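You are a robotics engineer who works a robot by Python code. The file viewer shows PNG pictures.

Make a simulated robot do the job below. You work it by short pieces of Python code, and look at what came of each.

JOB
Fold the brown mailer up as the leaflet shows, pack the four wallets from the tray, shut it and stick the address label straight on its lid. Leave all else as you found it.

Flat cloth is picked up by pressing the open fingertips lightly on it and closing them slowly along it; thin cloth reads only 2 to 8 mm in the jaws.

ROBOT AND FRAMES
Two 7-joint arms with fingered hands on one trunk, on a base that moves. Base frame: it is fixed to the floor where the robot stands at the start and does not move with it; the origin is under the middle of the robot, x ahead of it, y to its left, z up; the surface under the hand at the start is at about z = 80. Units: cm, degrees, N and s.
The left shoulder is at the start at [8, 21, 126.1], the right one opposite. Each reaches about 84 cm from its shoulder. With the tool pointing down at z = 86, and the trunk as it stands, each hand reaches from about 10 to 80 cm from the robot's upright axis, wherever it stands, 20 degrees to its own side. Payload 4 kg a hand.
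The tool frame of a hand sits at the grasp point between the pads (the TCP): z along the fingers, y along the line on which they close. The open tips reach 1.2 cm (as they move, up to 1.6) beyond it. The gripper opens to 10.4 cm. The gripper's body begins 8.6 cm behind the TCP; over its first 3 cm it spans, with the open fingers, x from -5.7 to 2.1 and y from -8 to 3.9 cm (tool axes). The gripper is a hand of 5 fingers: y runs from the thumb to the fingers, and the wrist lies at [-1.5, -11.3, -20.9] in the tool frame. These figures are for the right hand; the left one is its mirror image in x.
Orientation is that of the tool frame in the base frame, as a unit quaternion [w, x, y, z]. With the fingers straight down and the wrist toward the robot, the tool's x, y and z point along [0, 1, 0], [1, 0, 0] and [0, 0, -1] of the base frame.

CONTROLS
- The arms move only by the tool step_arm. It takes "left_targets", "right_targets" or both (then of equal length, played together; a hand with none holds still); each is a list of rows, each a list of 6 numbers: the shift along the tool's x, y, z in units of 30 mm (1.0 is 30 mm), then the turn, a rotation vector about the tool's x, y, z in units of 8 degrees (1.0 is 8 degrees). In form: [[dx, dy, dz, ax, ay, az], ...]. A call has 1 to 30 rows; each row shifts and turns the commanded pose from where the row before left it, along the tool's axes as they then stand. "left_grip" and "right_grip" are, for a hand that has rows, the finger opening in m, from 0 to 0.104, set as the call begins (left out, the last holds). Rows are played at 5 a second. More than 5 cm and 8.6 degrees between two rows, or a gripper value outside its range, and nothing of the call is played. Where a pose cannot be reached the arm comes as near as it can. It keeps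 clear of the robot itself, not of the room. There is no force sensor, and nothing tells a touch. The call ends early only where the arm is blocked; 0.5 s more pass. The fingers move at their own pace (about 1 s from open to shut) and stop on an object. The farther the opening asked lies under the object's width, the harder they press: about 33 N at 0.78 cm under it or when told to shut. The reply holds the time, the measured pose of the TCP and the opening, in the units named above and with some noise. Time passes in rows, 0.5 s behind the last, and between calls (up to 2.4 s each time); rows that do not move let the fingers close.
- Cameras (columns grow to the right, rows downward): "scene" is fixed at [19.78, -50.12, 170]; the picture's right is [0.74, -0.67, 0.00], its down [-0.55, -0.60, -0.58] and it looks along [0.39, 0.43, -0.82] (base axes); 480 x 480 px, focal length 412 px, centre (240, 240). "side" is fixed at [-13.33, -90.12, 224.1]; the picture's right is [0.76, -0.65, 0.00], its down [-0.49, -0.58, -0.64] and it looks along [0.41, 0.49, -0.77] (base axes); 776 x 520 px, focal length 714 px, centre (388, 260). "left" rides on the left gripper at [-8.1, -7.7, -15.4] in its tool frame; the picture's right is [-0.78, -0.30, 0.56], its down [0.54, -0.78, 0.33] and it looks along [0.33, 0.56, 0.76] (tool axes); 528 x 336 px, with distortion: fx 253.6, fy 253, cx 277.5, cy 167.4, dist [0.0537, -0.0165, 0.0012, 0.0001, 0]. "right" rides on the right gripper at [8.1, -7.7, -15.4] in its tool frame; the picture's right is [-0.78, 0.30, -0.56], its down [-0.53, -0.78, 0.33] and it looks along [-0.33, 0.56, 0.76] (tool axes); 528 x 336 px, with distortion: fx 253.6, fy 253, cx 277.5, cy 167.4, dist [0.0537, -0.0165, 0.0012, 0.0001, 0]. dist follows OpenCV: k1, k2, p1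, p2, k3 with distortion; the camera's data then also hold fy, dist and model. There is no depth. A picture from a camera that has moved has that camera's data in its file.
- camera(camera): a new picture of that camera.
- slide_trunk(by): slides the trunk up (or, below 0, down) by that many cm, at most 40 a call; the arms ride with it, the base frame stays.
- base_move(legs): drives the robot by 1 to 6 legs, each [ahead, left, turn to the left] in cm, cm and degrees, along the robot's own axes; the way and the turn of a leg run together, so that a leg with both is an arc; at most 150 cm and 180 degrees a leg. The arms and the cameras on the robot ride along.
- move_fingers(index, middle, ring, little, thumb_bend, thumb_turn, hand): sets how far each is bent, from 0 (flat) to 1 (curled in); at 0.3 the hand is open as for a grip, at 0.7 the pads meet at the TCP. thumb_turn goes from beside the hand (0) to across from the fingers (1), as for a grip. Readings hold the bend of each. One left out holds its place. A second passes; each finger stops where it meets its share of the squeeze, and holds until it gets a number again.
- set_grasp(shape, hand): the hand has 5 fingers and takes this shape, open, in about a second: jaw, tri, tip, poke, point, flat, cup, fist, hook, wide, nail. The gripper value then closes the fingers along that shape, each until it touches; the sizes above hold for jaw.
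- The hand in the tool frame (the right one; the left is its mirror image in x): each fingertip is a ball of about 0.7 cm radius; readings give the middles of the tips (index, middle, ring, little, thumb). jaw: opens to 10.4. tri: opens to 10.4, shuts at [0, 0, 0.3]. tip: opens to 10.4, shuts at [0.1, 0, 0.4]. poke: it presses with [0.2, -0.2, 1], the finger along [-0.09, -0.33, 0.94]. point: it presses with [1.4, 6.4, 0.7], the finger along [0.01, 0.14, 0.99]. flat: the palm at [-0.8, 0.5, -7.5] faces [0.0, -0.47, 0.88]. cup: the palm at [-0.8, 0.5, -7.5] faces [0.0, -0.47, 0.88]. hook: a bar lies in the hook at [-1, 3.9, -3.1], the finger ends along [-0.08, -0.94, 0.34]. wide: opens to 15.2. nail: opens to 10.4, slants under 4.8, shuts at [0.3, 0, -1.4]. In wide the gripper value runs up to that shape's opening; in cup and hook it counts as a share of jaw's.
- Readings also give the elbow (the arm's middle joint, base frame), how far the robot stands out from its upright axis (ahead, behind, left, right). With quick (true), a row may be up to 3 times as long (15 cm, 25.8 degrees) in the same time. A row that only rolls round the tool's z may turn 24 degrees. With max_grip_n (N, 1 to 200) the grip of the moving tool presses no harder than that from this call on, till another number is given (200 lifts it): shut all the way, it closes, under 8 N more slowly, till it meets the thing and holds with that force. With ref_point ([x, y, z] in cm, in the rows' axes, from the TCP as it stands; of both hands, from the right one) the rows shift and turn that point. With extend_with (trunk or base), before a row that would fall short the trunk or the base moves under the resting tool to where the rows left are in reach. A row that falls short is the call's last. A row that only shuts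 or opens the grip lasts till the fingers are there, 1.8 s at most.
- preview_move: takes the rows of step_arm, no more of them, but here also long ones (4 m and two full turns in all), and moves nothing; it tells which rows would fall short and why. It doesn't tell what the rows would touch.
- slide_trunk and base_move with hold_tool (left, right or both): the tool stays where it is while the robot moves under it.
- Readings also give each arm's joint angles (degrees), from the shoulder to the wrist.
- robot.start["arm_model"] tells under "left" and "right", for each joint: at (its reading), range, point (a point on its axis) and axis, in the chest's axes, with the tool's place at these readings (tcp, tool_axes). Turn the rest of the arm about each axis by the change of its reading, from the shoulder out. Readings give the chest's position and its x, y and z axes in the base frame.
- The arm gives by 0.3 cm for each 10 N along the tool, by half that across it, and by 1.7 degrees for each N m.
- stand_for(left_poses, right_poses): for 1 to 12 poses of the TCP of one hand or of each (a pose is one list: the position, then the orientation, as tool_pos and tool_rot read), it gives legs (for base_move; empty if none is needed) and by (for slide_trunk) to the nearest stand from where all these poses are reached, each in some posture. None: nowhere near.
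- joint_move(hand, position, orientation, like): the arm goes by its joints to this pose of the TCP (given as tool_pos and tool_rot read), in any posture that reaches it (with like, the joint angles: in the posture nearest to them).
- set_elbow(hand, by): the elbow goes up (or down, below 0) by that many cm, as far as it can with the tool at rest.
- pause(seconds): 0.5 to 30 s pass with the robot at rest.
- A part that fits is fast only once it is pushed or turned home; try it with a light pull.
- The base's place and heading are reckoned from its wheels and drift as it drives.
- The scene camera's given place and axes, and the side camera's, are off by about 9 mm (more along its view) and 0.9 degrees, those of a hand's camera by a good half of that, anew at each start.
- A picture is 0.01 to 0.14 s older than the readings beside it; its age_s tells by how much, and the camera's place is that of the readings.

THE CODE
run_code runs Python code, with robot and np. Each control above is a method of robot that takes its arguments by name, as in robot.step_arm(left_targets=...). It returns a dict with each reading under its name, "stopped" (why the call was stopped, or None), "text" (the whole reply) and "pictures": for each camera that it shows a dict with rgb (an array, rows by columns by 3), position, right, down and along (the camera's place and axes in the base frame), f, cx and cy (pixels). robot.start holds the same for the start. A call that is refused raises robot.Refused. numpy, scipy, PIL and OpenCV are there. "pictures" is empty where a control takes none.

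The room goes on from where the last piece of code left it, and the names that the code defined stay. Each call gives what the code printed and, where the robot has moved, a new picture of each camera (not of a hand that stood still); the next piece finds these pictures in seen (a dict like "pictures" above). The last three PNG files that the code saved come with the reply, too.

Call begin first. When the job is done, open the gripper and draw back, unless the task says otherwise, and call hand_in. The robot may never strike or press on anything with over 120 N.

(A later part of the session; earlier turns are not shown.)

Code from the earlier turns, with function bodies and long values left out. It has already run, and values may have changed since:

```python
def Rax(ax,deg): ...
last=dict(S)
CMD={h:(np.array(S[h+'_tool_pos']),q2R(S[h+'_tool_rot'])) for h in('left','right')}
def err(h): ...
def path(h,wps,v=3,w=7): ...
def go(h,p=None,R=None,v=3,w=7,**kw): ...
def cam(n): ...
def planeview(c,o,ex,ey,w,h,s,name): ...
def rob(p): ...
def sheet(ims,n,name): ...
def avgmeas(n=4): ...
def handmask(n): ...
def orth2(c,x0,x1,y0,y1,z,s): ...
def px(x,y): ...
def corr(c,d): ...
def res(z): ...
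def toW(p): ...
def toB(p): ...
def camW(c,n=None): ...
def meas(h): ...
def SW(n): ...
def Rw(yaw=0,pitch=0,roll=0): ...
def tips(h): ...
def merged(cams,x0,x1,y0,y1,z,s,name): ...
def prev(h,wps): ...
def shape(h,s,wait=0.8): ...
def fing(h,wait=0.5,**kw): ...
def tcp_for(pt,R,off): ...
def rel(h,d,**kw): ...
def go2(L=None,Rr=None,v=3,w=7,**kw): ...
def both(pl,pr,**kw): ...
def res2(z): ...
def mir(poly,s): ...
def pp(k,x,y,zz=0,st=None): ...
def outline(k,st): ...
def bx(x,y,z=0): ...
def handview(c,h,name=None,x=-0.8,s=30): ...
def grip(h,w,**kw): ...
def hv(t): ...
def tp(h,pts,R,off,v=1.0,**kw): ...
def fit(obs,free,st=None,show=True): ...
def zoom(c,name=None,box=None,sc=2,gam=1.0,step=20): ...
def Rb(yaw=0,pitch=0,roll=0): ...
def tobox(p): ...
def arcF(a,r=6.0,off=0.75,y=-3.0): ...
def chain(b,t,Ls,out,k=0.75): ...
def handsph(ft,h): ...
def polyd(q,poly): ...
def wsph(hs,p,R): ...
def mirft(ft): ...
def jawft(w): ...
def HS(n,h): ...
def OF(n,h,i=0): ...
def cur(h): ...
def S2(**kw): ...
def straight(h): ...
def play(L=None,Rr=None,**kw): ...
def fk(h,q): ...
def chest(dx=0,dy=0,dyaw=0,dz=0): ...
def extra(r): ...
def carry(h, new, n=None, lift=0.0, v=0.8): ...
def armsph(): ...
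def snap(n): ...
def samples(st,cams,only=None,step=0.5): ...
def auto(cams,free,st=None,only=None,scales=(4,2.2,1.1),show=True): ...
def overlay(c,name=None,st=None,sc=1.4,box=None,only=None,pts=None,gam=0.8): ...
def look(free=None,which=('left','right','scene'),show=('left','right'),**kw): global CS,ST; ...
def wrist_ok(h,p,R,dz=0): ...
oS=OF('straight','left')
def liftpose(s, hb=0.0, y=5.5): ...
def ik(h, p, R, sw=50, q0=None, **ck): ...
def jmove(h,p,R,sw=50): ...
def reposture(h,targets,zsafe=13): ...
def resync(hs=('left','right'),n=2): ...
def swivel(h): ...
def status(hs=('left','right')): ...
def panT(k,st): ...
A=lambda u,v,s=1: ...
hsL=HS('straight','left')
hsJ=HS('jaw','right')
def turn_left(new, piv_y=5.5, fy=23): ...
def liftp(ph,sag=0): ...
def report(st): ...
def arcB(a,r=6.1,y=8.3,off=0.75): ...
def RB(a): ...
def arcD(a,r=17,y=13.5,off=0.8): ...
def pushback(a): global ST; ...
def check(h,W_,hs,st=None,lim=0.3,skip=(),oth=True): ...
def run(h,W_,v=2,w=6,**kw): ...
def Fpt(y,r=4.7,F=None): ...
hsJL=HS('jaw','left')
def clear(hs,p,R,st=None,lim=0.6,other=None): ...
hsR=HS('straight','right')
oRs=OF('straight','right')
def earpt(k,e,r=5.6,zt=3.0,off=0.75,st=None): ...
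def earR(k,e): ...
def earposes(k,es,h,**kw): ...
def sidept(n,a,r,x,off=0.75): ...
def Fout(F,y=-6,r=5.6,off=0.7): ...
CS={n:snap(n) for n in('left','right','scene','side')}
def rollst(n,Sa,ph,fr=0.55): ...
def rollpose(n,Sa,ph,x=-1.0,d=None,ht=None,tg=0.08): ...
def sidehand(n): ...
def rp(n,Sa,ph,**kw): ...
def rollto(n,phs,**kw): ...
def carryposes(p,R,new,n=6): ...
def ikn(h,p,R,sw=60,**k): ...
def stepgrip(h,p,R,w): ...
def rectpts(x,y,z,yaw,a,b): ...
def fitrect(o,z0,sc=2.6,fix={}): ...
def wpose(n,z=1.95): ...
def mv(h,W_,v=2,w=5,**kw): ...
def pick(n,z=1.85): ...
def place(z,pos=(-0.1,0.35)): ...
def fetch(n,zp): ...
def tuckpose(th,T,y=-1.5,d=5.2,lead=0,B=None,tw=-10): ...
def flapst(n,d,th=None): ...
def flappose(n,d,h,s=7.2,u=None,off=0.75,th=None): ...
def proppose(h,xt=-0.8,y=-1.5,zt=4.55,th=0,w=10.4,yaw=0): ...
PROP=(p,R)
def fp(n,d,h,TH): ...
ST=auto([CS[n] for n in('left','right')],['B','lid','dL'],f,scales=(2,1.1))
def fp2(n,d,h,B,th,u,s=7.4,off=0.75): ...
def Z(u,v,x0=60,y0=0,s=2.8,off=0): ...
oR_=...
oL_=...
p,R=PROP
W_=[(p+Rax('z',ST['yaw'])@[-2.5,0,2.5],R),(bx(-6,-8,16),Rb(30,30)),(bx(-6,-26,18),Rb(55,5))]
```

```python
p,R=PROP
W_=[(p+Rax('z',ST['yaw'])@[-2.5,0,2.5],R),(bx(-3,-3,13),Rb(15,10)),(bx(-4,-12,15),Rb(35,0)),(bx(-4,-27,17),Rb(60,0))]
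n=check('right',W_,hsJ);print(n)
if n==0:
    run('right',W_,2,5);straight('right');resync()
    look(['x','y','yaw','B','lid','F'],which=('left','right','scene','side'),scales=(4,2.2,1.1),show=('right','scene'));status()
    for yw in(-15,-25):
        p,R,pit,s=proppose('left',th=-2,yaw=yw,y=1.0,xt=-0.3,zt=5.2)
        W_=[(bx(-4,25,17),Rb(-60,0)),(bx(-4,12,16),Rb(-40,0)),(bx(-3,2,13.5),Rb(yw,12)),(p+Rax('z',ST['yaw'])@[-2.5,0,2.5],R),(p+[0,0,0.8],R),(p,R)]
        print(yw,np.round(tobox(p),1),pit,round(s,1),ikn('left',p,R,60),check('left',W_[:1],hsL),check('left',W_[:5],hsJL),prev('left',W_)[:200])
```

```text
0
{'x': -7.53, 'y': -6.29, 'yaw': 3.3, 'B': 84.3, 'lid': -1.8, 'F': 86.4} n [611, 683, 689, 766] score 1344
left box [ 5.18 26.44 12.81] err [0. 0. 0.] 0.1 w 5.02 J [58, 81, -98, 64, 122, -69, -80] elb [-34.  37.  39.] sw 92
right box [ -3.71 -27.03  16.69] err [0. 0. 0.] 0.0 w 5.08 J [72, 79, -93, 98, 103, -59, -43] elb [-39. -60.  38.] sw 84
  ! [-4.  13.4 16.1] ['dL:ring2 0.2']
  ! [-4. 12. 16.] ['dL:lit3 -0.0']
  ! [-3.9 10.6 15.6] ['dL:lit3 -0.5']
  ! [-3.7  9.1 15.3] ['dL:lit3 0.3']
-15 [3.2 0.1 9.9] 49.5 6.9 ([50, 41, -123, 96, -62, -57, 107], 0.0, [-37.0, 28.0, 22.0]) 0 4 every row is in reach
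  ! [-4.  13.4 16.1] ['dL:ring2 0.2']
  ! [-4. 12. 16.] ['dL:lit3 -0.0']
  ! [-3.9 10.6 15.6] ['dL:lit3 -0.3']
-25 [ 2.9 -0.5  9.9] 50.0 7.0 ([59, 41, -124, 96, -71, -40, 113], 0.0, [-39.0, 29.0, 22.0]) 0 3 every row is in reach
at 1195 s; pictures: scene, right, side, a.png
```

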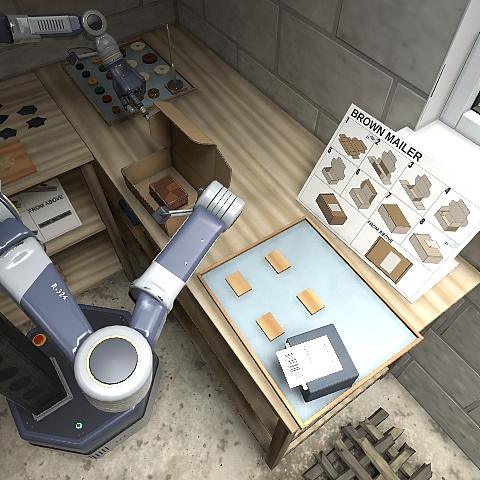

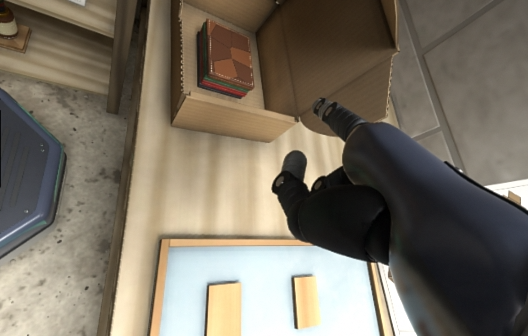

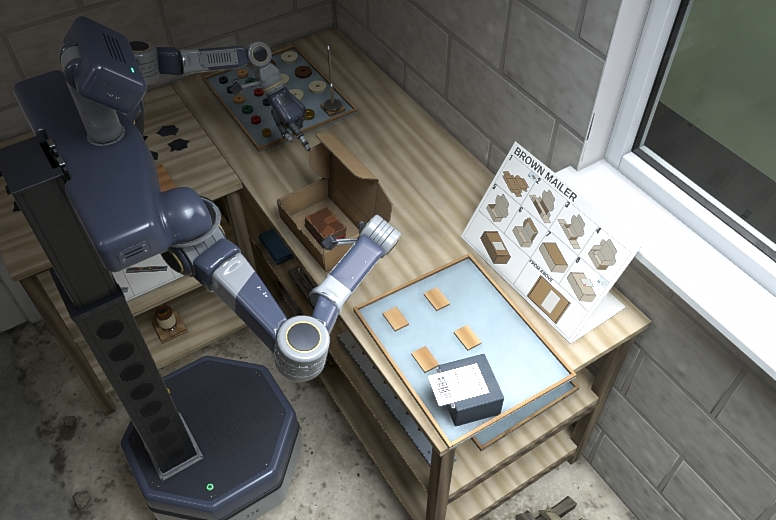

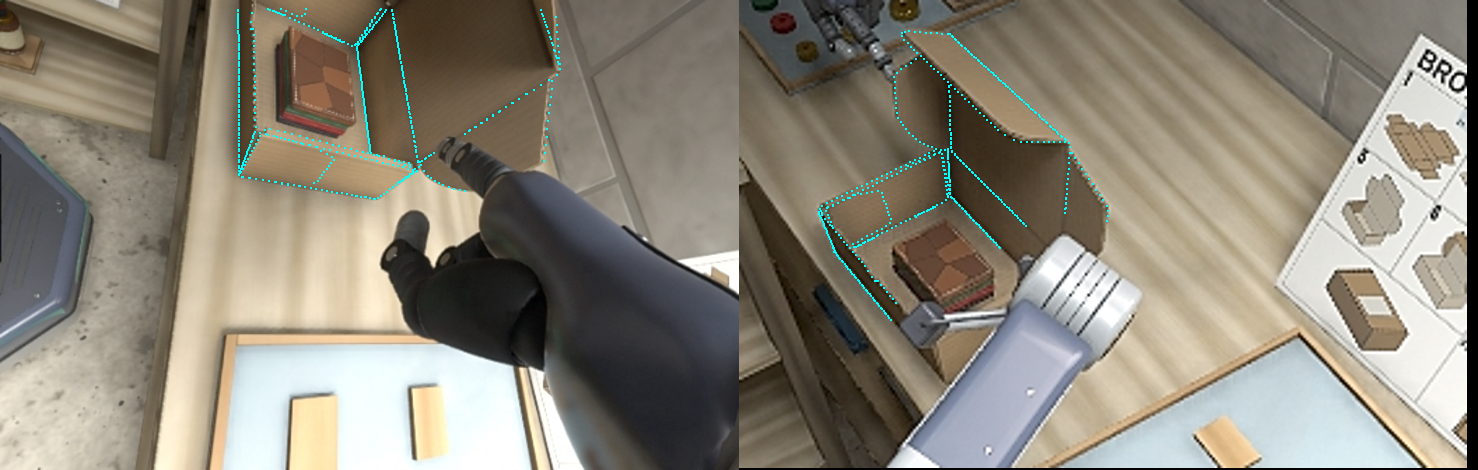

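```python
yw=-15;p,R,pit,s=proppose('left',th=0,yaw=yw,y=0.8,xt=-0.3,zt=5.2);PROPL=(p,R)
W_=[(bx(-6,25,17),Rb(-60,0)),(bx(-7,11,16),Rb(-35,0)),(bx(-4,1.5,13.5),Rb(yw,12)),(p+Rax('z',ST['yaw'])@[-2.5,0,2.5],R)]
assert check('left',W_[:1],hsL)==0
run('left',W_[:1],2,5);shape('left','jaw');grip('left',10.4)
assert check('left',W_[1:],hsJL)==0
run('left',W_[1:],2,5);robot.pause(seconds=0.5);resync(['left'])
mv('left',[(p+[0,0,1.0],R)],0.8);print(np.round(tobox(tips('left')),2).tolist())
for dz in(0.2,-0.4,-1.0,-1.4):
    go('left',p+[0,0,dz],R,v=0.4);print(dz,err('left'),np.round(tobox(tips('left'))[[0,1,4]],2).tolist())
    if err('left')[0][2]>0.7:break
look(['x','y','yaw','B','lid'],which=('left','right','scene','side'),scales=(4,2.2,1.1),show=('left','right'));status()
```

```text
[[6.74, -1.57, 15.39], [7.28, 0.19, 15.28], [7.61, 1.75, 15.49], [6.31, 3.65, 16.61], [-0.36, 1.03, 6.26]]
0.2 (array([0.04, 0.05, 0.1 ]), 0.3) [[6.75, -1.71, 14.74], [7.29, 0.05, 14.63], [-0.35, 0.91, 5.62]]
-0.4 (array([-0.04, -0.01,  0.23]), 0.1) [[6.65, -1.75, 14.29], [7.19, 0.01, 14.18], [-0.29, 0.8, 5.13]]
-1.0 (array([-0.16,  0.04,  0.66]), 0.7) [[6.57, -1.71, 14.08], [7.12, 0.05, 13.97], [-0.31, 0.75, 5.17]]
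-1.4 (array([-0.11,  0.13,  0.78]), 0.5) [[6.62, -1.62, 13.81], [7.16, 0.14, 13.7], [-0.09, 0.79, 5.26]]
{'x': -7.48, 'y': -6.32, 'yaw': 3.8, 'B': 85.4, 'lid': -2.9} n [469, 668, 448, 510] score 1042
left box [2.91 0.04 9.35] err [-0.11  0.13  0.78] 0.5 w 9.61 J [40, 51, -129, 94, -56, -69, 117] elb [-31.  28.  26.] sw 78
right box [ -4.04 -26.99  16.75] err [-0.04 -0.03  0.06] 0.2 w 5.08 J [72, 79, -93, 98, 103, -59, -43] elb [-39. -60.  38.] sw 84
at 1212 s; pictures: scene, left, side, a.png
```

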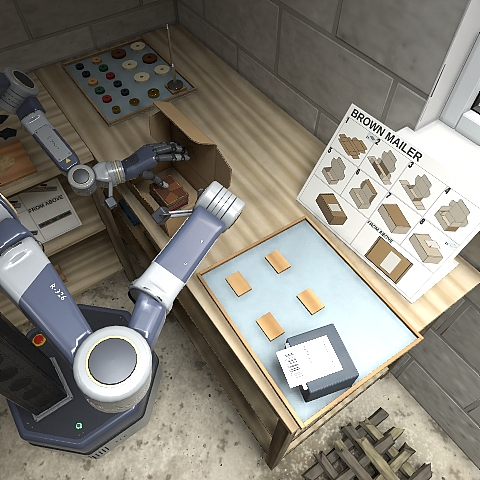

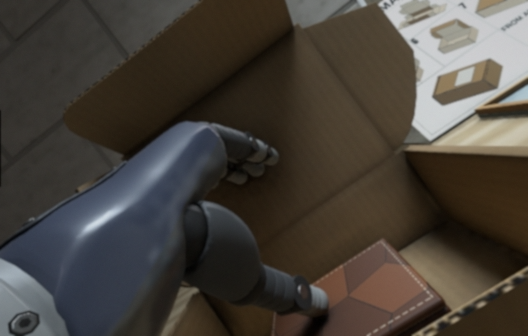

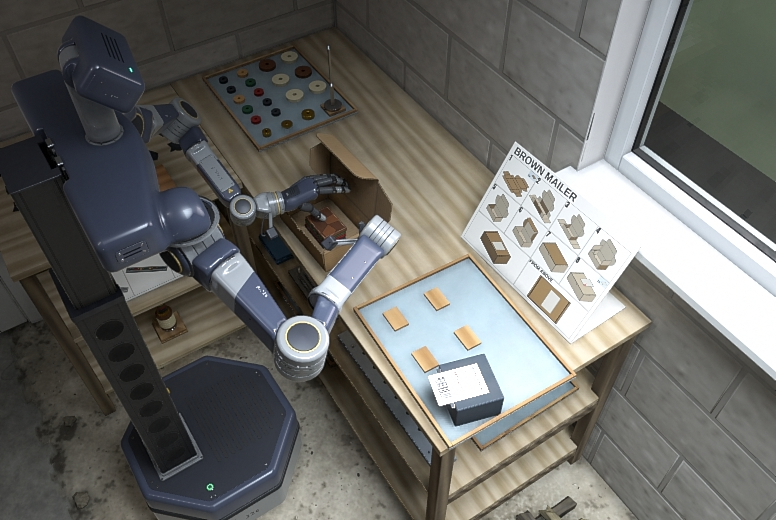

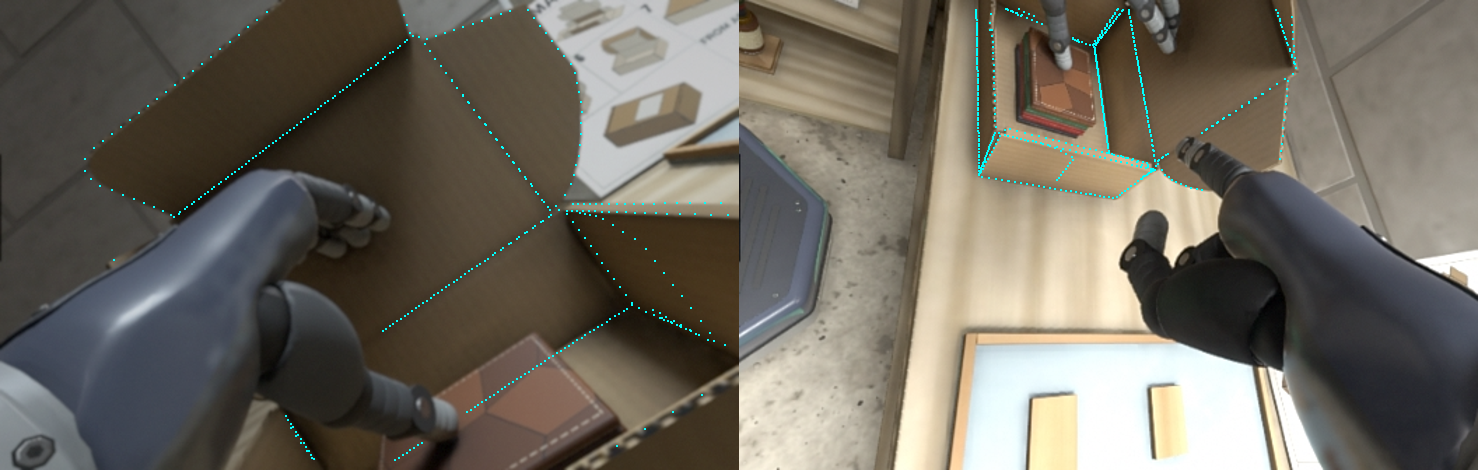

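```python
B0,T0=ST['B'],ST['lid']
P0=fp2('R',-15,'right',B0,T0,5.0)
W_=[(tcp_for(bx(4,-22,16),Rb(75),oRs),Rb(75)),(tcp_for(bx(11,-19.6,15),Rb(84),oRs),Rb(84)),P0]
assert check('right',W_,hsR)==0
run('right',W_[:1],2,5);resync(['right']);run('right',W_[1:],1.5,4);status(['right']);print(np.round(tobox(tips('right')[0]),2))
def flapseq(n,h,ds): return [fp2(n,d,h,np.interp(d,[0,25,100,126],[B0,90,90,84.5]),np.interp(d,[0,25,100,126],[T0,-3.5,-3.5,-5]),np.interp(d,[60,90,126],[5.0,4.5,4.3])) for d in ds]
mv('right',flapseq('R','right',range(-10,96,5)),0.55,4);status();print(np.round(tobox(tips('right')[0]),2))
ST.update(dR=90,B=90,lid=-3.5);look(['x','y','B','lid','dR'],which=('left','right','scene'),scales=(4,2.2,1.1))
```

```text
right box [ 12.   -25.02  12.17] err [-0.24 -0.02  0.18] 0.4 w 5.08 J [27, 78, -84, 30, 115, -83, -94] elb [-21. -46.  37.] sw 81
[ 10.91 -15.38  14.51]
left box [3.06 0.07 9.36] err [0.04 0.17 0.79] 0.6 w 4.34 J [40, 51, -129, 94, -56, -69, 118] elb [-31.  28.  26.] sw 78
right box [  3.54 -20.87  12.7 ] err [-0.12 -0.07  0.1 ] 0.4 w 4.82 J [46, 75, -89, 70, 109, -69, -69] elb [-28. -53.  36.] sw 80
[  3.74 -11.39  14.73]
{'x': -7.63, 'y': -6.3, 'B': 85.8, 'lid': -0.7, 'dR': 91.7} n [468, 692, 582] score 940
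at 1226 s; pictures: scene, right, left, side, a.png
```

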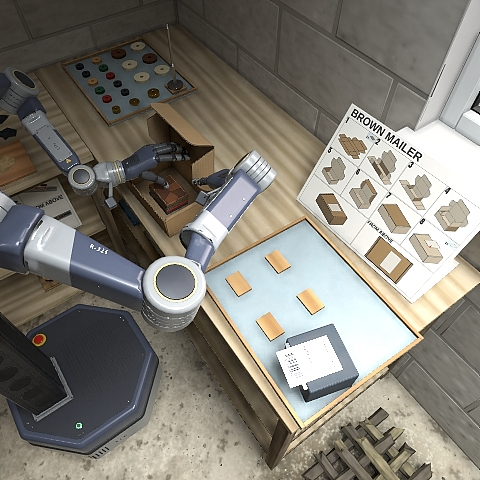

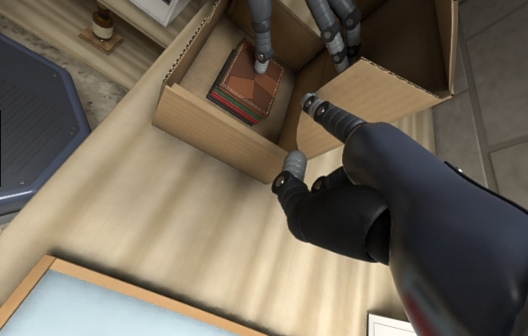

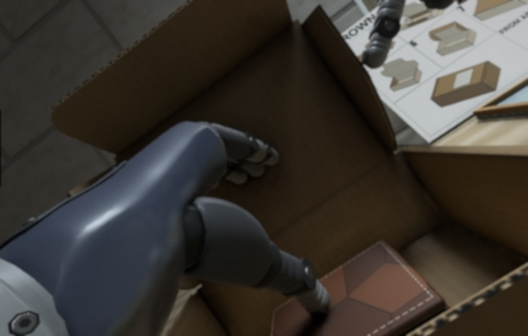

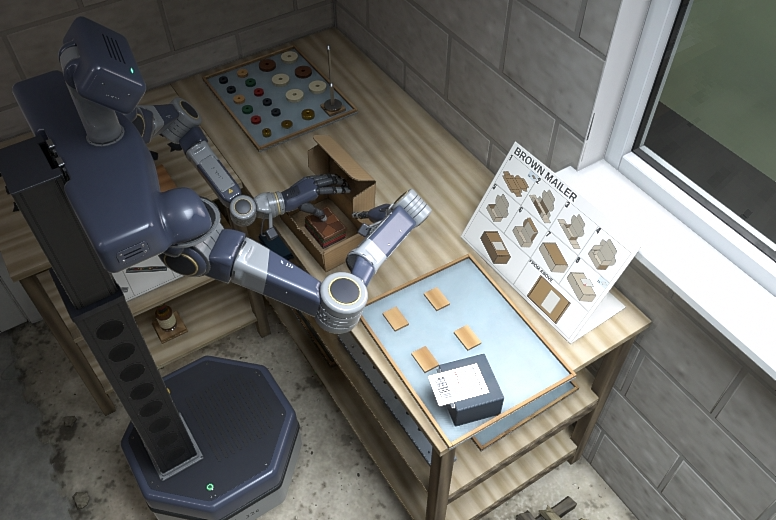

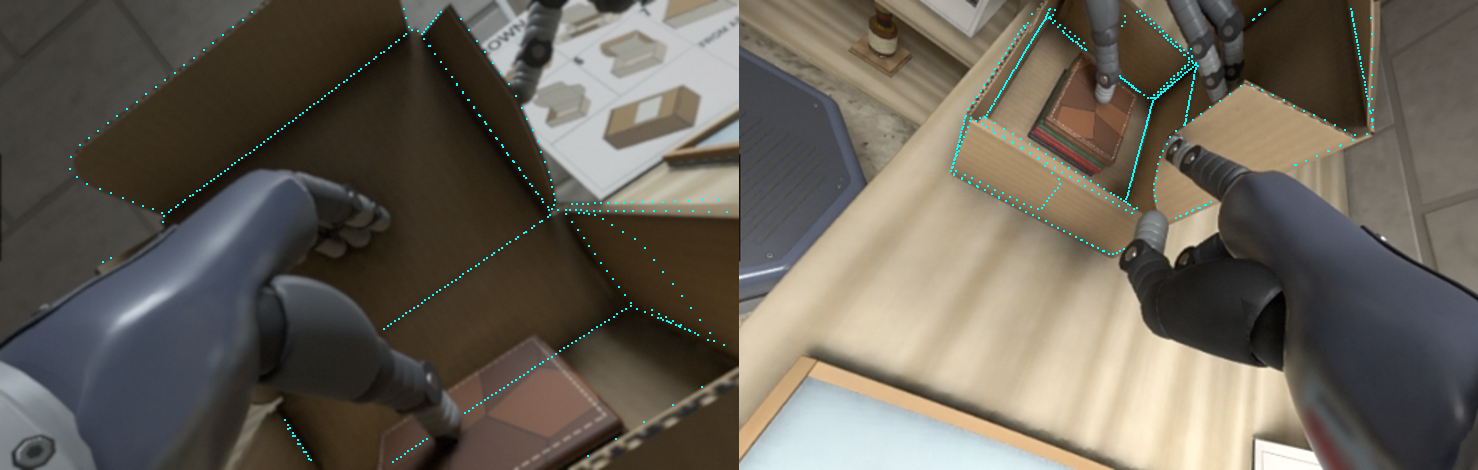

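```python
W_=[fp2('R',d,'right',np.interp(d,[95,126],[86,84]),np.interp(d,[95,126],[-1,-5]),np.interp(d,[95,126],[4.6,4.2])) for d in list(range(98,127,4))]
mv('right',W_,0.4,4);print(np.round(tobox(tips('right')[0]),2),np.round(tobox(W_[-1][0]+W_[-1][1]@oRs),2),err('right'))
ST.update(dR=122,B=83,lid=-5.5);look(['B','lid','dR'],which=('left','right','scene'),scales=(4,2.2,1.1),show=())
sheet([overlay(CS['left'],box=(200,0,500,220),sc=2.8,gam=0.5),overlay(CS['right'],box=(200,0,500,220),sc=2.8,gam=0.8)],2,'a.png')
```

```text
[ 6.67 -9.21 15.  ] [ 6.06 -8.84 15.4 ] (array([-0.18,  0.09,  0.01]), 0.7)
{'B': 84.1, 'lid': -7.5, 'dR': 124.8} n [429, 690, 513] score 782
at 1231 s; pictures: scene, right, side, a.png
```

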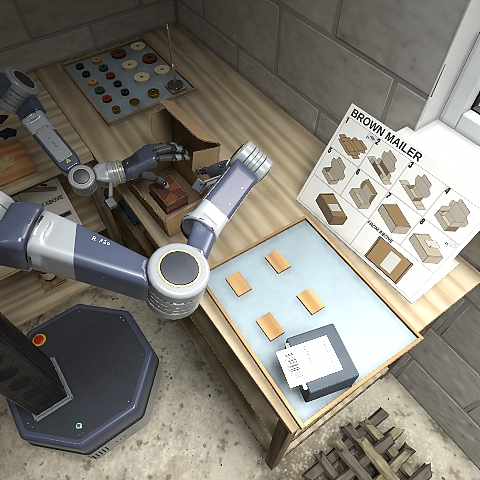

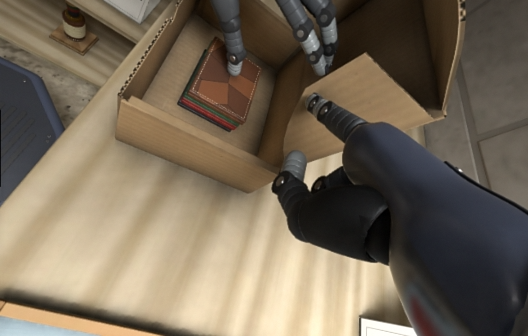

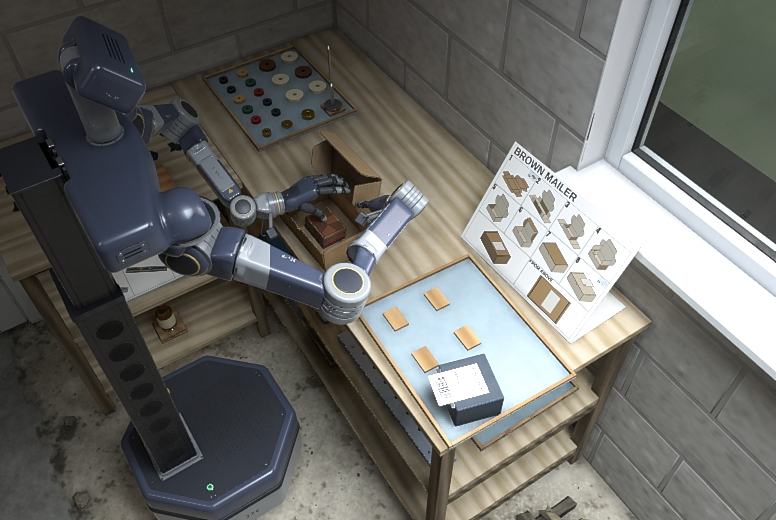

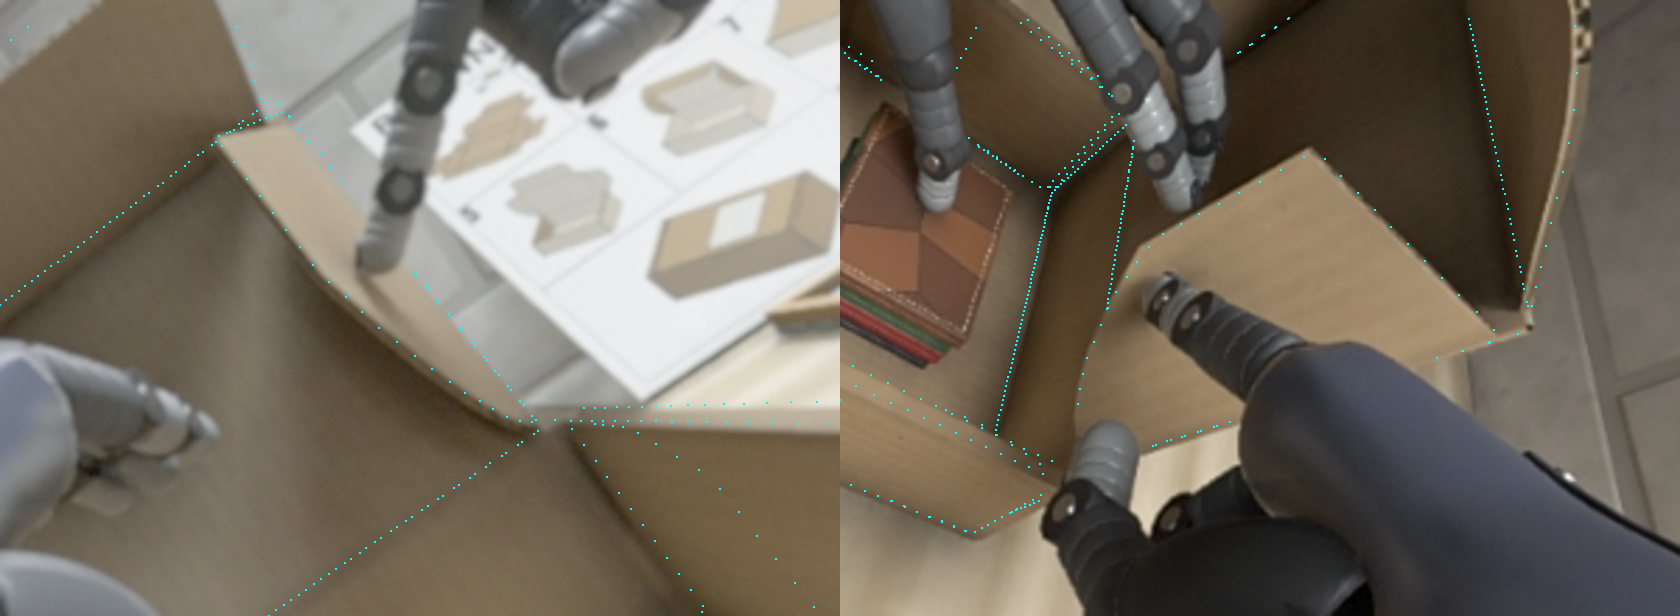

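```python
R=CMD['right'][1]
tp('right',[bx(5.7,-11,15.2),bx(5.7,-13,15.2),bx(5.8,-16.5,15.2)],R,oRs,v=0.5);robot.pause(seconds=0.5)
ST.update(dR=88,B=84.5,lid=-2);look(['B','lid'],which=('left','right','scene'),scales=(4,2.2,1.1),show=())
r=[auto([CS[n]],['y','B','lid','dR'],scales=(2,1.1)) for n in('left','right')]
sheet([overlay(CS['left'],box=(200,0,500,220),sc=2.8,gam=0.5),overlay(CS['right'],box=(200,0,500,220),sc=2.8,gam=0.8)],2,'a.png')
```

```text
{'B': 83.4, 'lid': -0.9} n [465, 578, 759] score 892
{'y': -6.25, 'B': 84.1, 'lid': -1.3, 'dR': 90.3} n [466] score 292
{'y': -6.46, 'B': 83.4, 'lid': -0.9, 'dR': 93.5} n [575] score 364
at 1238 s; pictures: scene, right, side, a.png
```

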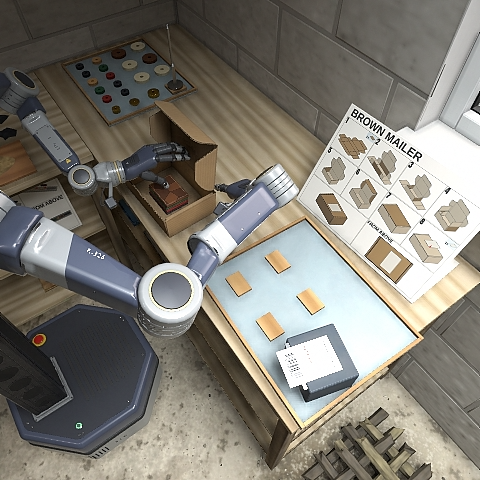

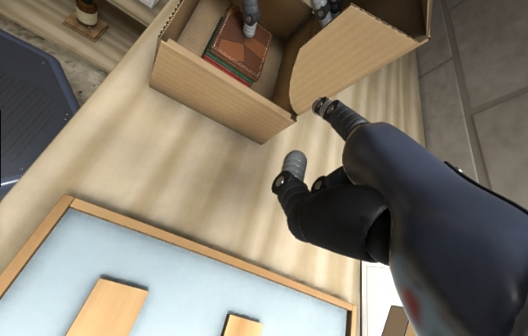

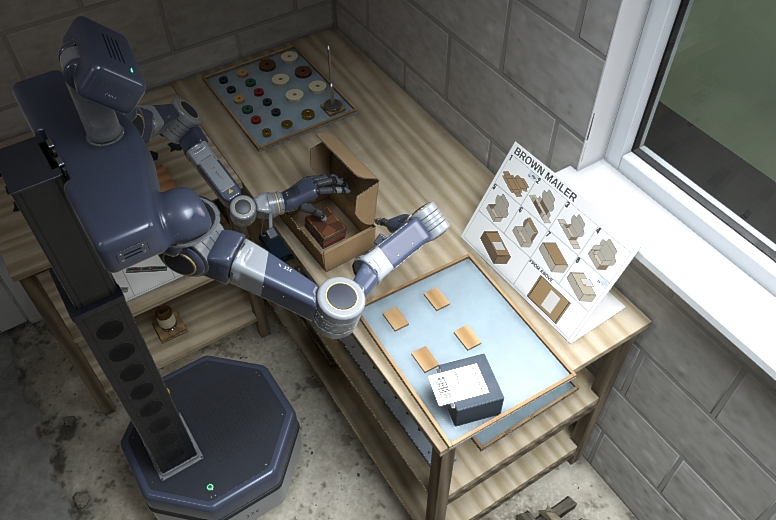

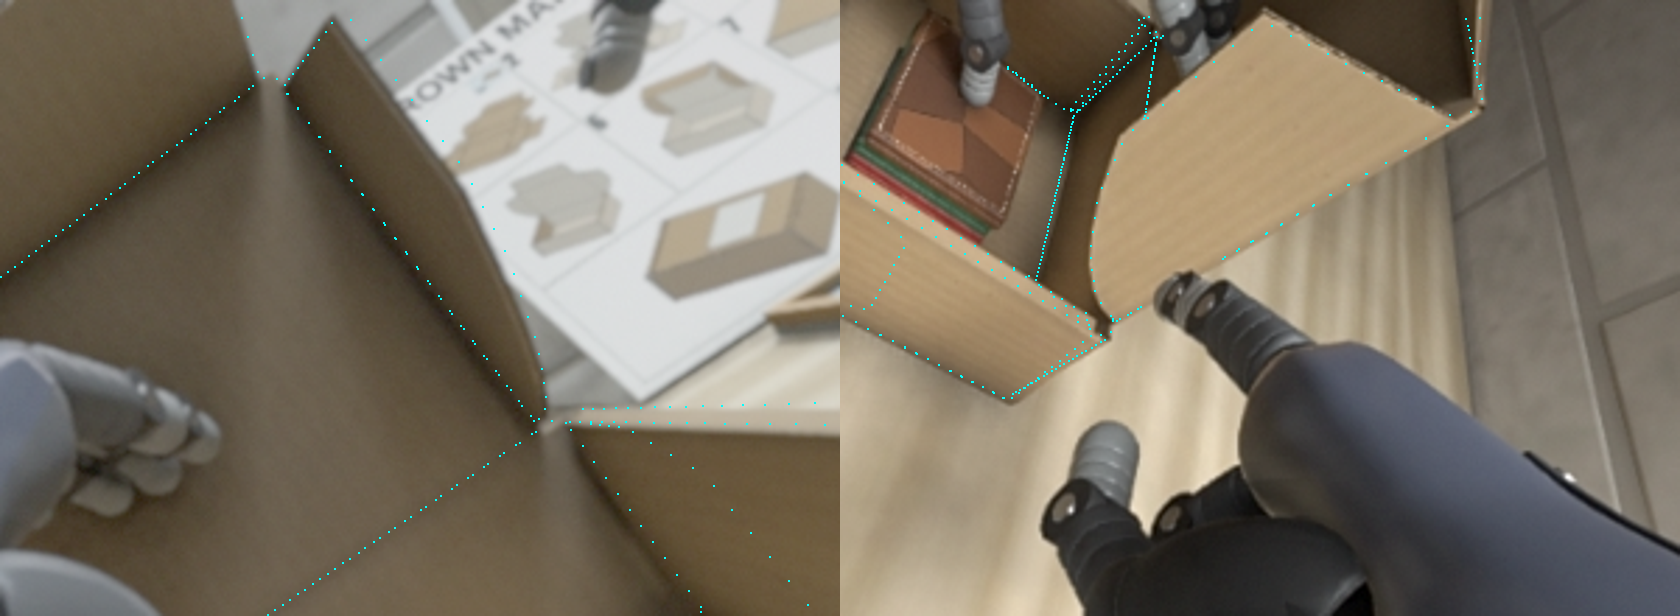

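```python
ST.update(dR=91)
p,R=PROPL
go('left',p+[0,0,1.0],R,v=0.6);resync(['left'])
W_=[(p+Rax('z',ST['yaw'])@[-2.5,0,2.5],R),(bx(-4,1.5,13.5),Rb(-15,12)),(bx(-7,11,16),Rb(-35,0)),(bx(-12,22,14),Rb(-55,0))]
assert check('left',W_,hsJL)==0
run('left',W_,2,5);straight('left')
W_=[(tcp_for(bx(3,-20,24),Rb(60),oRs),Rb(60))];assert check('right',W_,hsR)==0
run('right',W_,2,5);shape('right','jaw');grip('right',10.4);resync()
def closepose(th,T,s=11.5,d=3.5,y=0.6,B=90,pit=None,w=None,off=0.76):
    st=S2(lid=th,T=T,B=B);f=tobox(pp('lid',15+s,y,-off,st))
    if pit is None:
        t=tobox(pp('T',29.95+d,y,-off,st));v=f-t;pit=np.degrees(np.arctan2(v[2],v[0]));w=np.linalg.norm(v)-1.42
    R=Rb(0,pit);return bx(*f)-R@[0,w/2+0.7,0.4],R,w,pit,st
for a,k in[((0,68),dict(pit=0,w=10.4,s=12.5,B=85)),((20,68),dict(pit=0,w=10.4,s=12.2)),((40,68),dict(pit=-3,w=10.4,s=12)),((52,68),dict(pit=-4,w=8)),((52,68),{}),((55,88),{}),((58,108),{}),((64,108),{}),((70,104),{}),((75,100),dict(pit=10,w=7)),((90,90),dict(pit=0,w=7))]:
    p,R,w,pit,st=closepose(*a,**k);print(a,np.round(tobox(p),1),'w %.1f pit %.0f'%(w,pit),clear(HS(jawft(w),'right'),p,R,st,0.5),'tip',np.round(tobox(pp('T',36.8,0,0,st)),1),ikn('right',p,R,60)[:2])
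for yw,pt in((-60,10),(-45,10),(-70,10)):
    RB_=Rb(yw,pt);BR=(tcp_for(bx(-8.7,2.5,4.2),RB_,oS),RB_)
    print(yw,ikn('left',*BR,70),[clear(hsL,*BR,closepose(*a)[4],1.0,other=(hsJ,*closepose(*a)[:2])) for a in((45,68),(52,68),(58,108))])
look(['x','y','yaw','B','lid','F'],which=('left','right','scene','side'),scales=(4,2.2,1.1));status()
```

```text
(0, 68) [ 4.2  0.6 20.2] w 10.4 pit 0 ['lid:ind2 -0.8', 'T:ind2 -0.9'] tip [ 3.5  0.  25.4] ([6, 68, -69, 88, 31, -94, 65], 0.0)
(20, 68) [-1.7  0.6 19.6] w 10.4 pit 0 ['lid:ind2 -0.1', 'T:ind2 -0.1'] tip [-4.3  0.  21.7] ([7, 65, -73, 100, 29, -101, 72], 0.0)
(40, 68) [-5.4  0.6 17.8] w 10.4 pit -3 ['lid:mid3 0.0'] tip [-8.5 -0.  16.8] ([8, 63, -76, 104, 30, -104, 76], 0.0)
(52, 68) [-5.6  0.6 15.8] w 8.0 pit -4 ['lid:mid3 0.0'] tip [-10.1   0.   13.2] ([9, 61, -78, 104, 30, -102, 77], 0.0)
(52, 68) [-4.2  0.6 15.7] w 5.2 pit -4 ['lid:mid3 0.0', 'T:th3 0.0'] tip [-10.1   0.   13.2] ([9, 61, -77, 101, 29, -100, 75], 0.0)
(55, 88) [-4.4  0.6 14.6] w 4.6 pit 9 ['lid:mid3 0.0', 'T:th3 0.0'] tip [-8.7  0.  10.5] ([11, 56, -87, 107, 11, -98, 81], 0.0)
(58, 108) [-4.3  0.6 13.5] w 3.9 pit 22 ['lid:mid3 0.0', 'T:th3 -0.0'] tip [-6.7 -0.   8.7] ([12, 51, -98, 109, -9, -97, 87], 0.0)
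(64, 108) [-4.9  0.6 12.3] w 3.9 pit 28 ['lid:mid3 0.0', 'T:th3 -0.0'] tip [-6.7 -0.   7.2] ([13, 48, -105, 107, -19, -97, 92], 0.0)
(70, 104) [-5.4  0.6 11. ] w 4.1 pit 32 ['lid:mid3 0.0', 'T:th3 -0.0'] tip [-7.1  0.   5.7] ([14, 47, -110, 105, -26, -97, 96], 0.0)
(75, 100) [-7.5  0.6 10.8] w 7.0 pit 10 ['lid:mid3 0.0'] tip [-7.4 -0.   4.5] ([12, 52, -96, 109, 5, -98, 88], 0.0)
(90, 90) [-8.   0.6  8.6] w 7.0 pit 0 ['lid:mid3 0.0'] tip [-7.3 -0.   0.6] ([13, 52, -93, 105, 16, -95, 85], 0.0)
-60 ([92, 51, -127, 107, 70, -34, -41], 0.0, [-51.0, 35.0, 25.0]) [['F:lit1 -0.3', 'eFL:lit1 -0.3', 'SL:lit1 -0.4', 'rL:lit1 -0.0', 'IL:lit1 0.3'], ['F:lit1 -0.3', 'eFL:lit1 -0.3', 'SL:lit1 -0.4', 'rL:lit1 -0.0', 'IL:lit1 0.3'], ['F:lit1 -0.3', 'eFL:lit1 -0.3', 'SL:lit1 -0.4', 'rL:lit1 -0.0', 'IL:lit1 0.3']]
-45 ([95, 53, -140, 115, 25, -26, 10], 0.0, [-52.0, 35.0, 26.0]) [['F:ind3 0.0'], ['F:ind3 0.0'], ['F:ind3 0.0']]
-70 ([85, 51, -118, 100, 85, -42, -58], 0.0, [-48.0, 34.0, 25.0]) [['F:ring1 -0.9', 'eFL:ring1 -0.9', 'SL:lit1 -0.9', 'rL:ring1 -0.8', 'IL:ring1 -0.8'], ['F:ring1 -0.9', 'eFL:ring1 -0.9', 'SL:lit1 -0.9', 'rL:ring1 -0.8', 'IL:ring1 -0.8', 'dL:palm 0.8'], ['F:ring1 -0.9', 'T:ring1 0.9', 'eFL:ring1 -0.9', 'SL:lit1 -0.9', 'rL:ring1 -0.8', 'IL:ring1 -0.8', 'dL:palm 0.3']]
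{'x': -7.51, 'y': -6.35, 'yaw': 3.3, 'B': 84.3, 'lid': -2.9, 'F': 87.8} n [686, 747, 718, 772] score 1451
left box [-12.45  21.72  13.7 ] err [0. 0. 0.] 0.0 w 5.09 J [88, 97, -116, 120, 106, -31, -36] elb [-49.  40.  47.] sw 110
right box [ -0.81 -28.79  21.63] err [0. 0. 0.] 0.0 w 9.42 J [68, 85, -85, 91, 110, -67, -45] elb [-37. -59.  40.] sw 83
at 1260 s; pictures: scene, right, left, side, a.png
```

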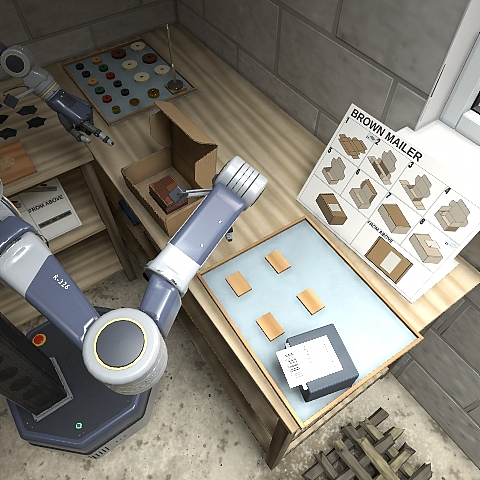

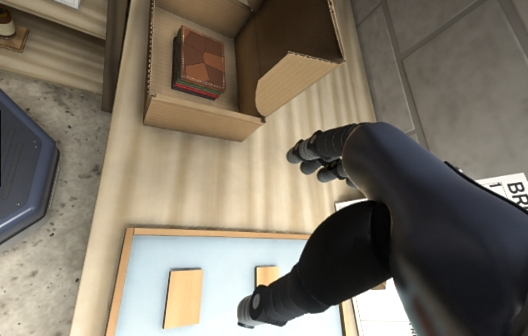

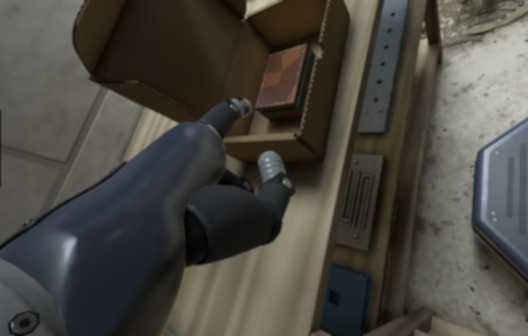

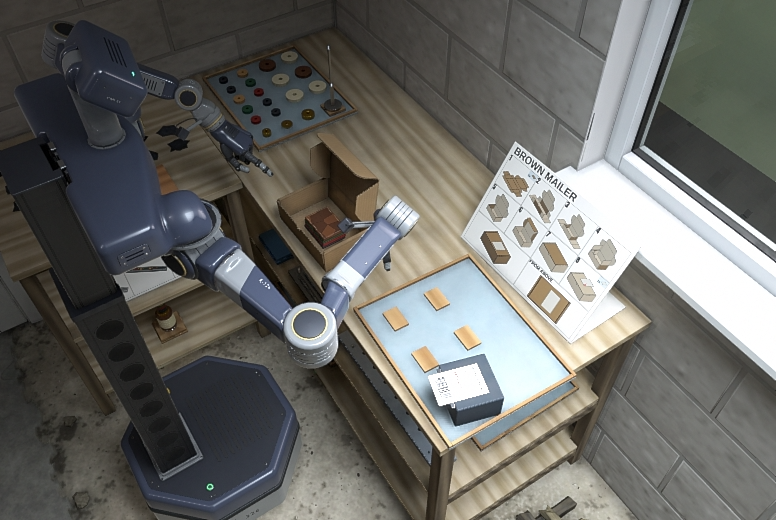

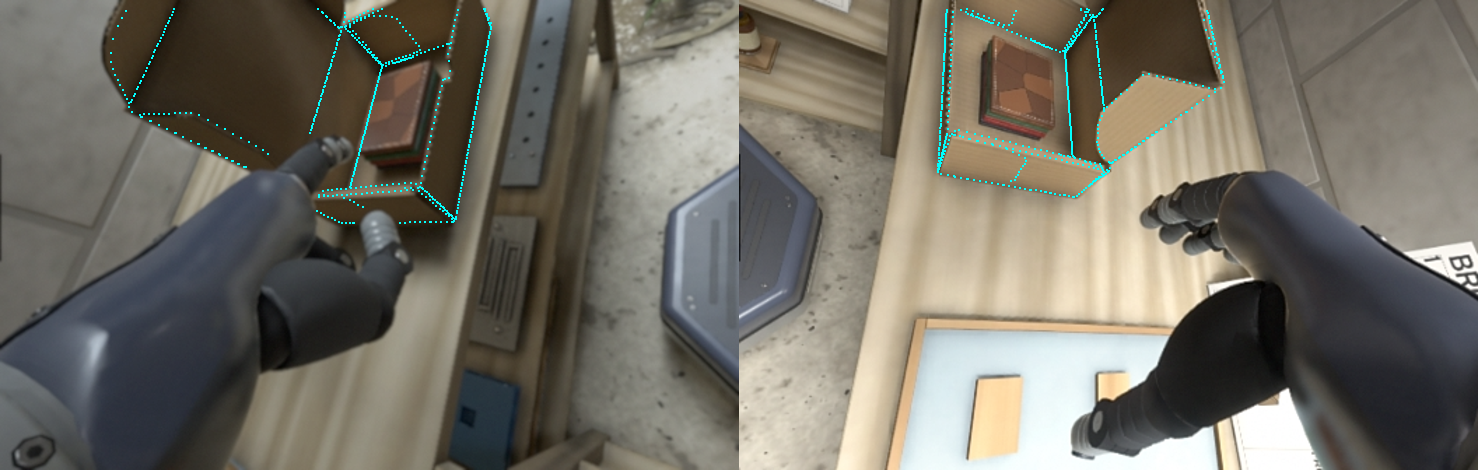

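```python
RB_=Rb(-48,10);BR=(tcp_for(bx(-8.75,2.2,4.6),RB_,oS),RB_)
W_=[(tcp_for(bx(-12,8,11),RB_,oS),RB_),(tcp_for(bx(-11,2.5,5),RB_,oS),RB_)]
assert check('left',W_+[BR],hsL,skip=('F:ind3',))==0
run('left',W_,1.5,4);robot.pause(seconds=0.5);resync(['left']);go('left',*BR,v=0.6);status(['left']);print(np.round(tobox(tips('left')[0]),2))
p,R,w,pit,st=closepose(-9,68,pit=-10,w=10.4,s=12.6,B=84.3);C0=(p,R)
W_=[(bx(0,-16,31),Rb(30,0)),(p+[0,0,10.5],R),(p,R)]
assert check('right',W_,hsJ)==0
run('right',W_[:2],2,4);robot.pause(seconds=0.5);resync(['right']);run('right',W_[1:],1.5,4);status()
look(['x','y','yaw','B','lid'],which=('left','right','scene'),scales=(3,2.2,1.1))
```

```text
left box [-13.97   9.41   0.27] err [-0.01 -0.35 -0.19] 0.3 w 5.09 J [92, 53, -138, 114, 32, -25, 3] elb [-51.  35.  26.] sw 72
[-8.78  1.88  4.39]
left box [-13.98   9.55   0.27] err [-0.03 -0.21 -0.19] 0.3 w 5.09 J [92, 54, -138, 114, 31, -25, 4] elb [-51.  36.  26.] sw 73
right box [ 6.59  0.73 20.83] err [0.02 0.13 0.01] 0.3 w 9.42 J [6, 97, -98, 74, 73, -74, 70] elb [-17. -36.  47.] sw 100
{'x': -7.58, 'y': -6.06, 'yaw': 2.9, 'B': 84.3, 'lid': -2.9} n [341, 522, 506] score 686
at 1277 s; pictures: scene, right, left, side, a.png
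```

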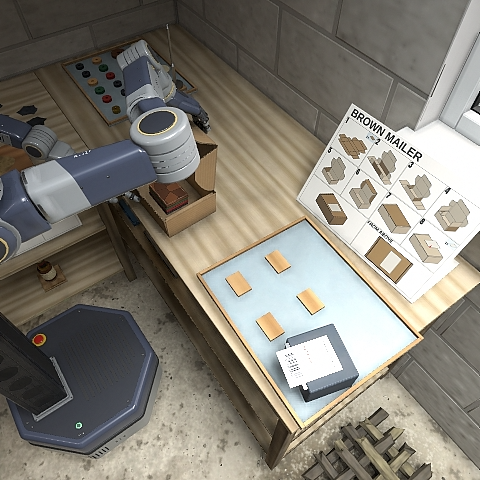

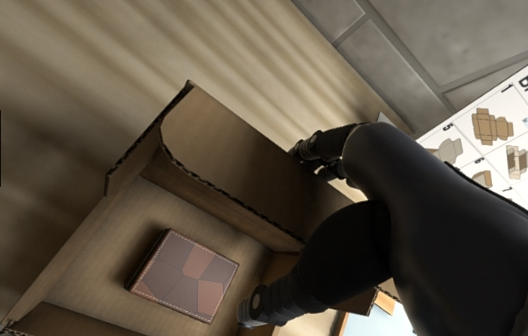

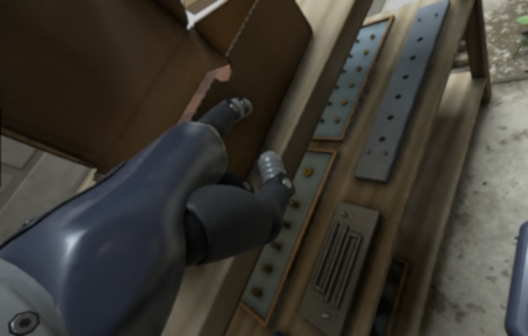

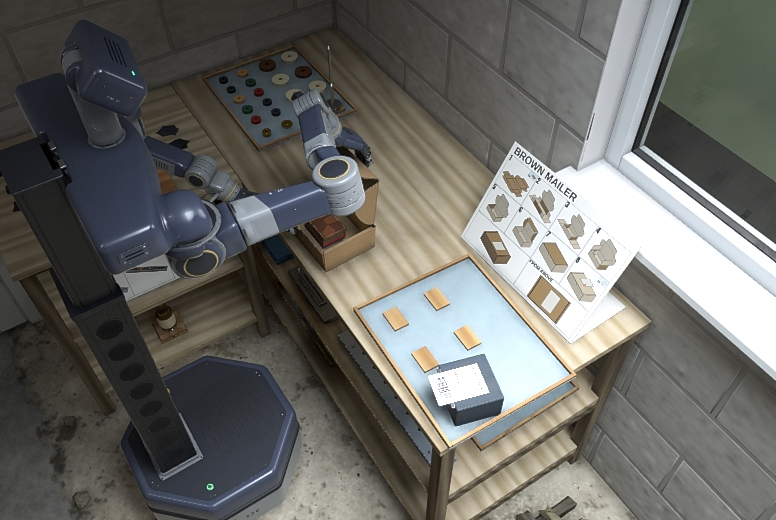

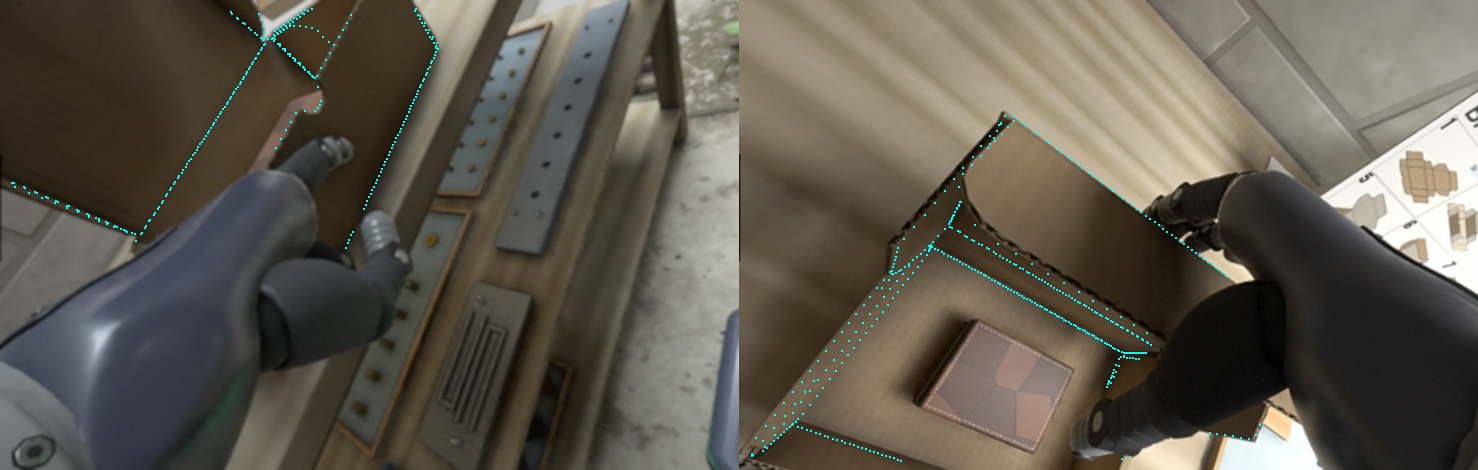

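```python
print(last['right_fingertips'],np.round(tobox(tips('right')),1).tolist())
def ph1(th): return closepose(th,66,pit=np.interp(th,[0,40],[-9,-3]),w=10.4,s=np.interp(th,[0,40],[12.6,12.0]),B=np.interp(th,[-5,10],[85,90]))[:2]
mv('right',[ph1(t) for t in range(-6,23,2)],0.6,3);status()
ST.update(lid=22,B=90,T=65);look(['x','y','yaw','B','lid','T'],which=('left','right','scene','side'),scales=(4,2.2,1.1),show=())
sheet([overlay(CS['left'],box=(0,0,330,220),sc=2.5,gam=0.5),overlay(CS['right'],box=(0,80,330,300),sc=2.5,gam=0.6),overlay(CS['scene'],box=(110,130,250,250),sc=4.6),overlay(CS['side'],box=(260,160,400,280),sc=4.6)],2,'a.png')
```

```text
[[0.61, 5.87, 0.21], [-1.08, 5.92, 0.42], [-2.76, 5.96, 0.07], [-4.43, 5.72, -1.91], [0.0, -5.99, 0.17]] [[12.4, 1.1, 19.6], [12.4, -0.5, 19.4], [12.5, -2.2, 19.8], [12.6, -3.9, 21.7], [0.7, 0.4, 21.7]]
left box [-13.99   9.13   0.27] err [-0.02 -0.26 -0.19] 0.4 w 5.31 J [92, 54, -138, 114, 31, -25, 4] elb [-51.  36.  27.] sw 73
right box [-2.16  0.55 19.96] err [-0.08 -0.05 -0.13] 0.1 w 9.42 J [9, 98, -100, 98, 65, -79, 92] elb [-18. -37.  48.] sw 103
{'x': -7.6, 'y': -6.23, 'yaw': 3.3, 'B': 92.8, 'lid': 22.0, 'T': 67.6} n [317, 344, 400, 383] score 659
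at 1285 s; pictures: scene, right, side, a.png
```

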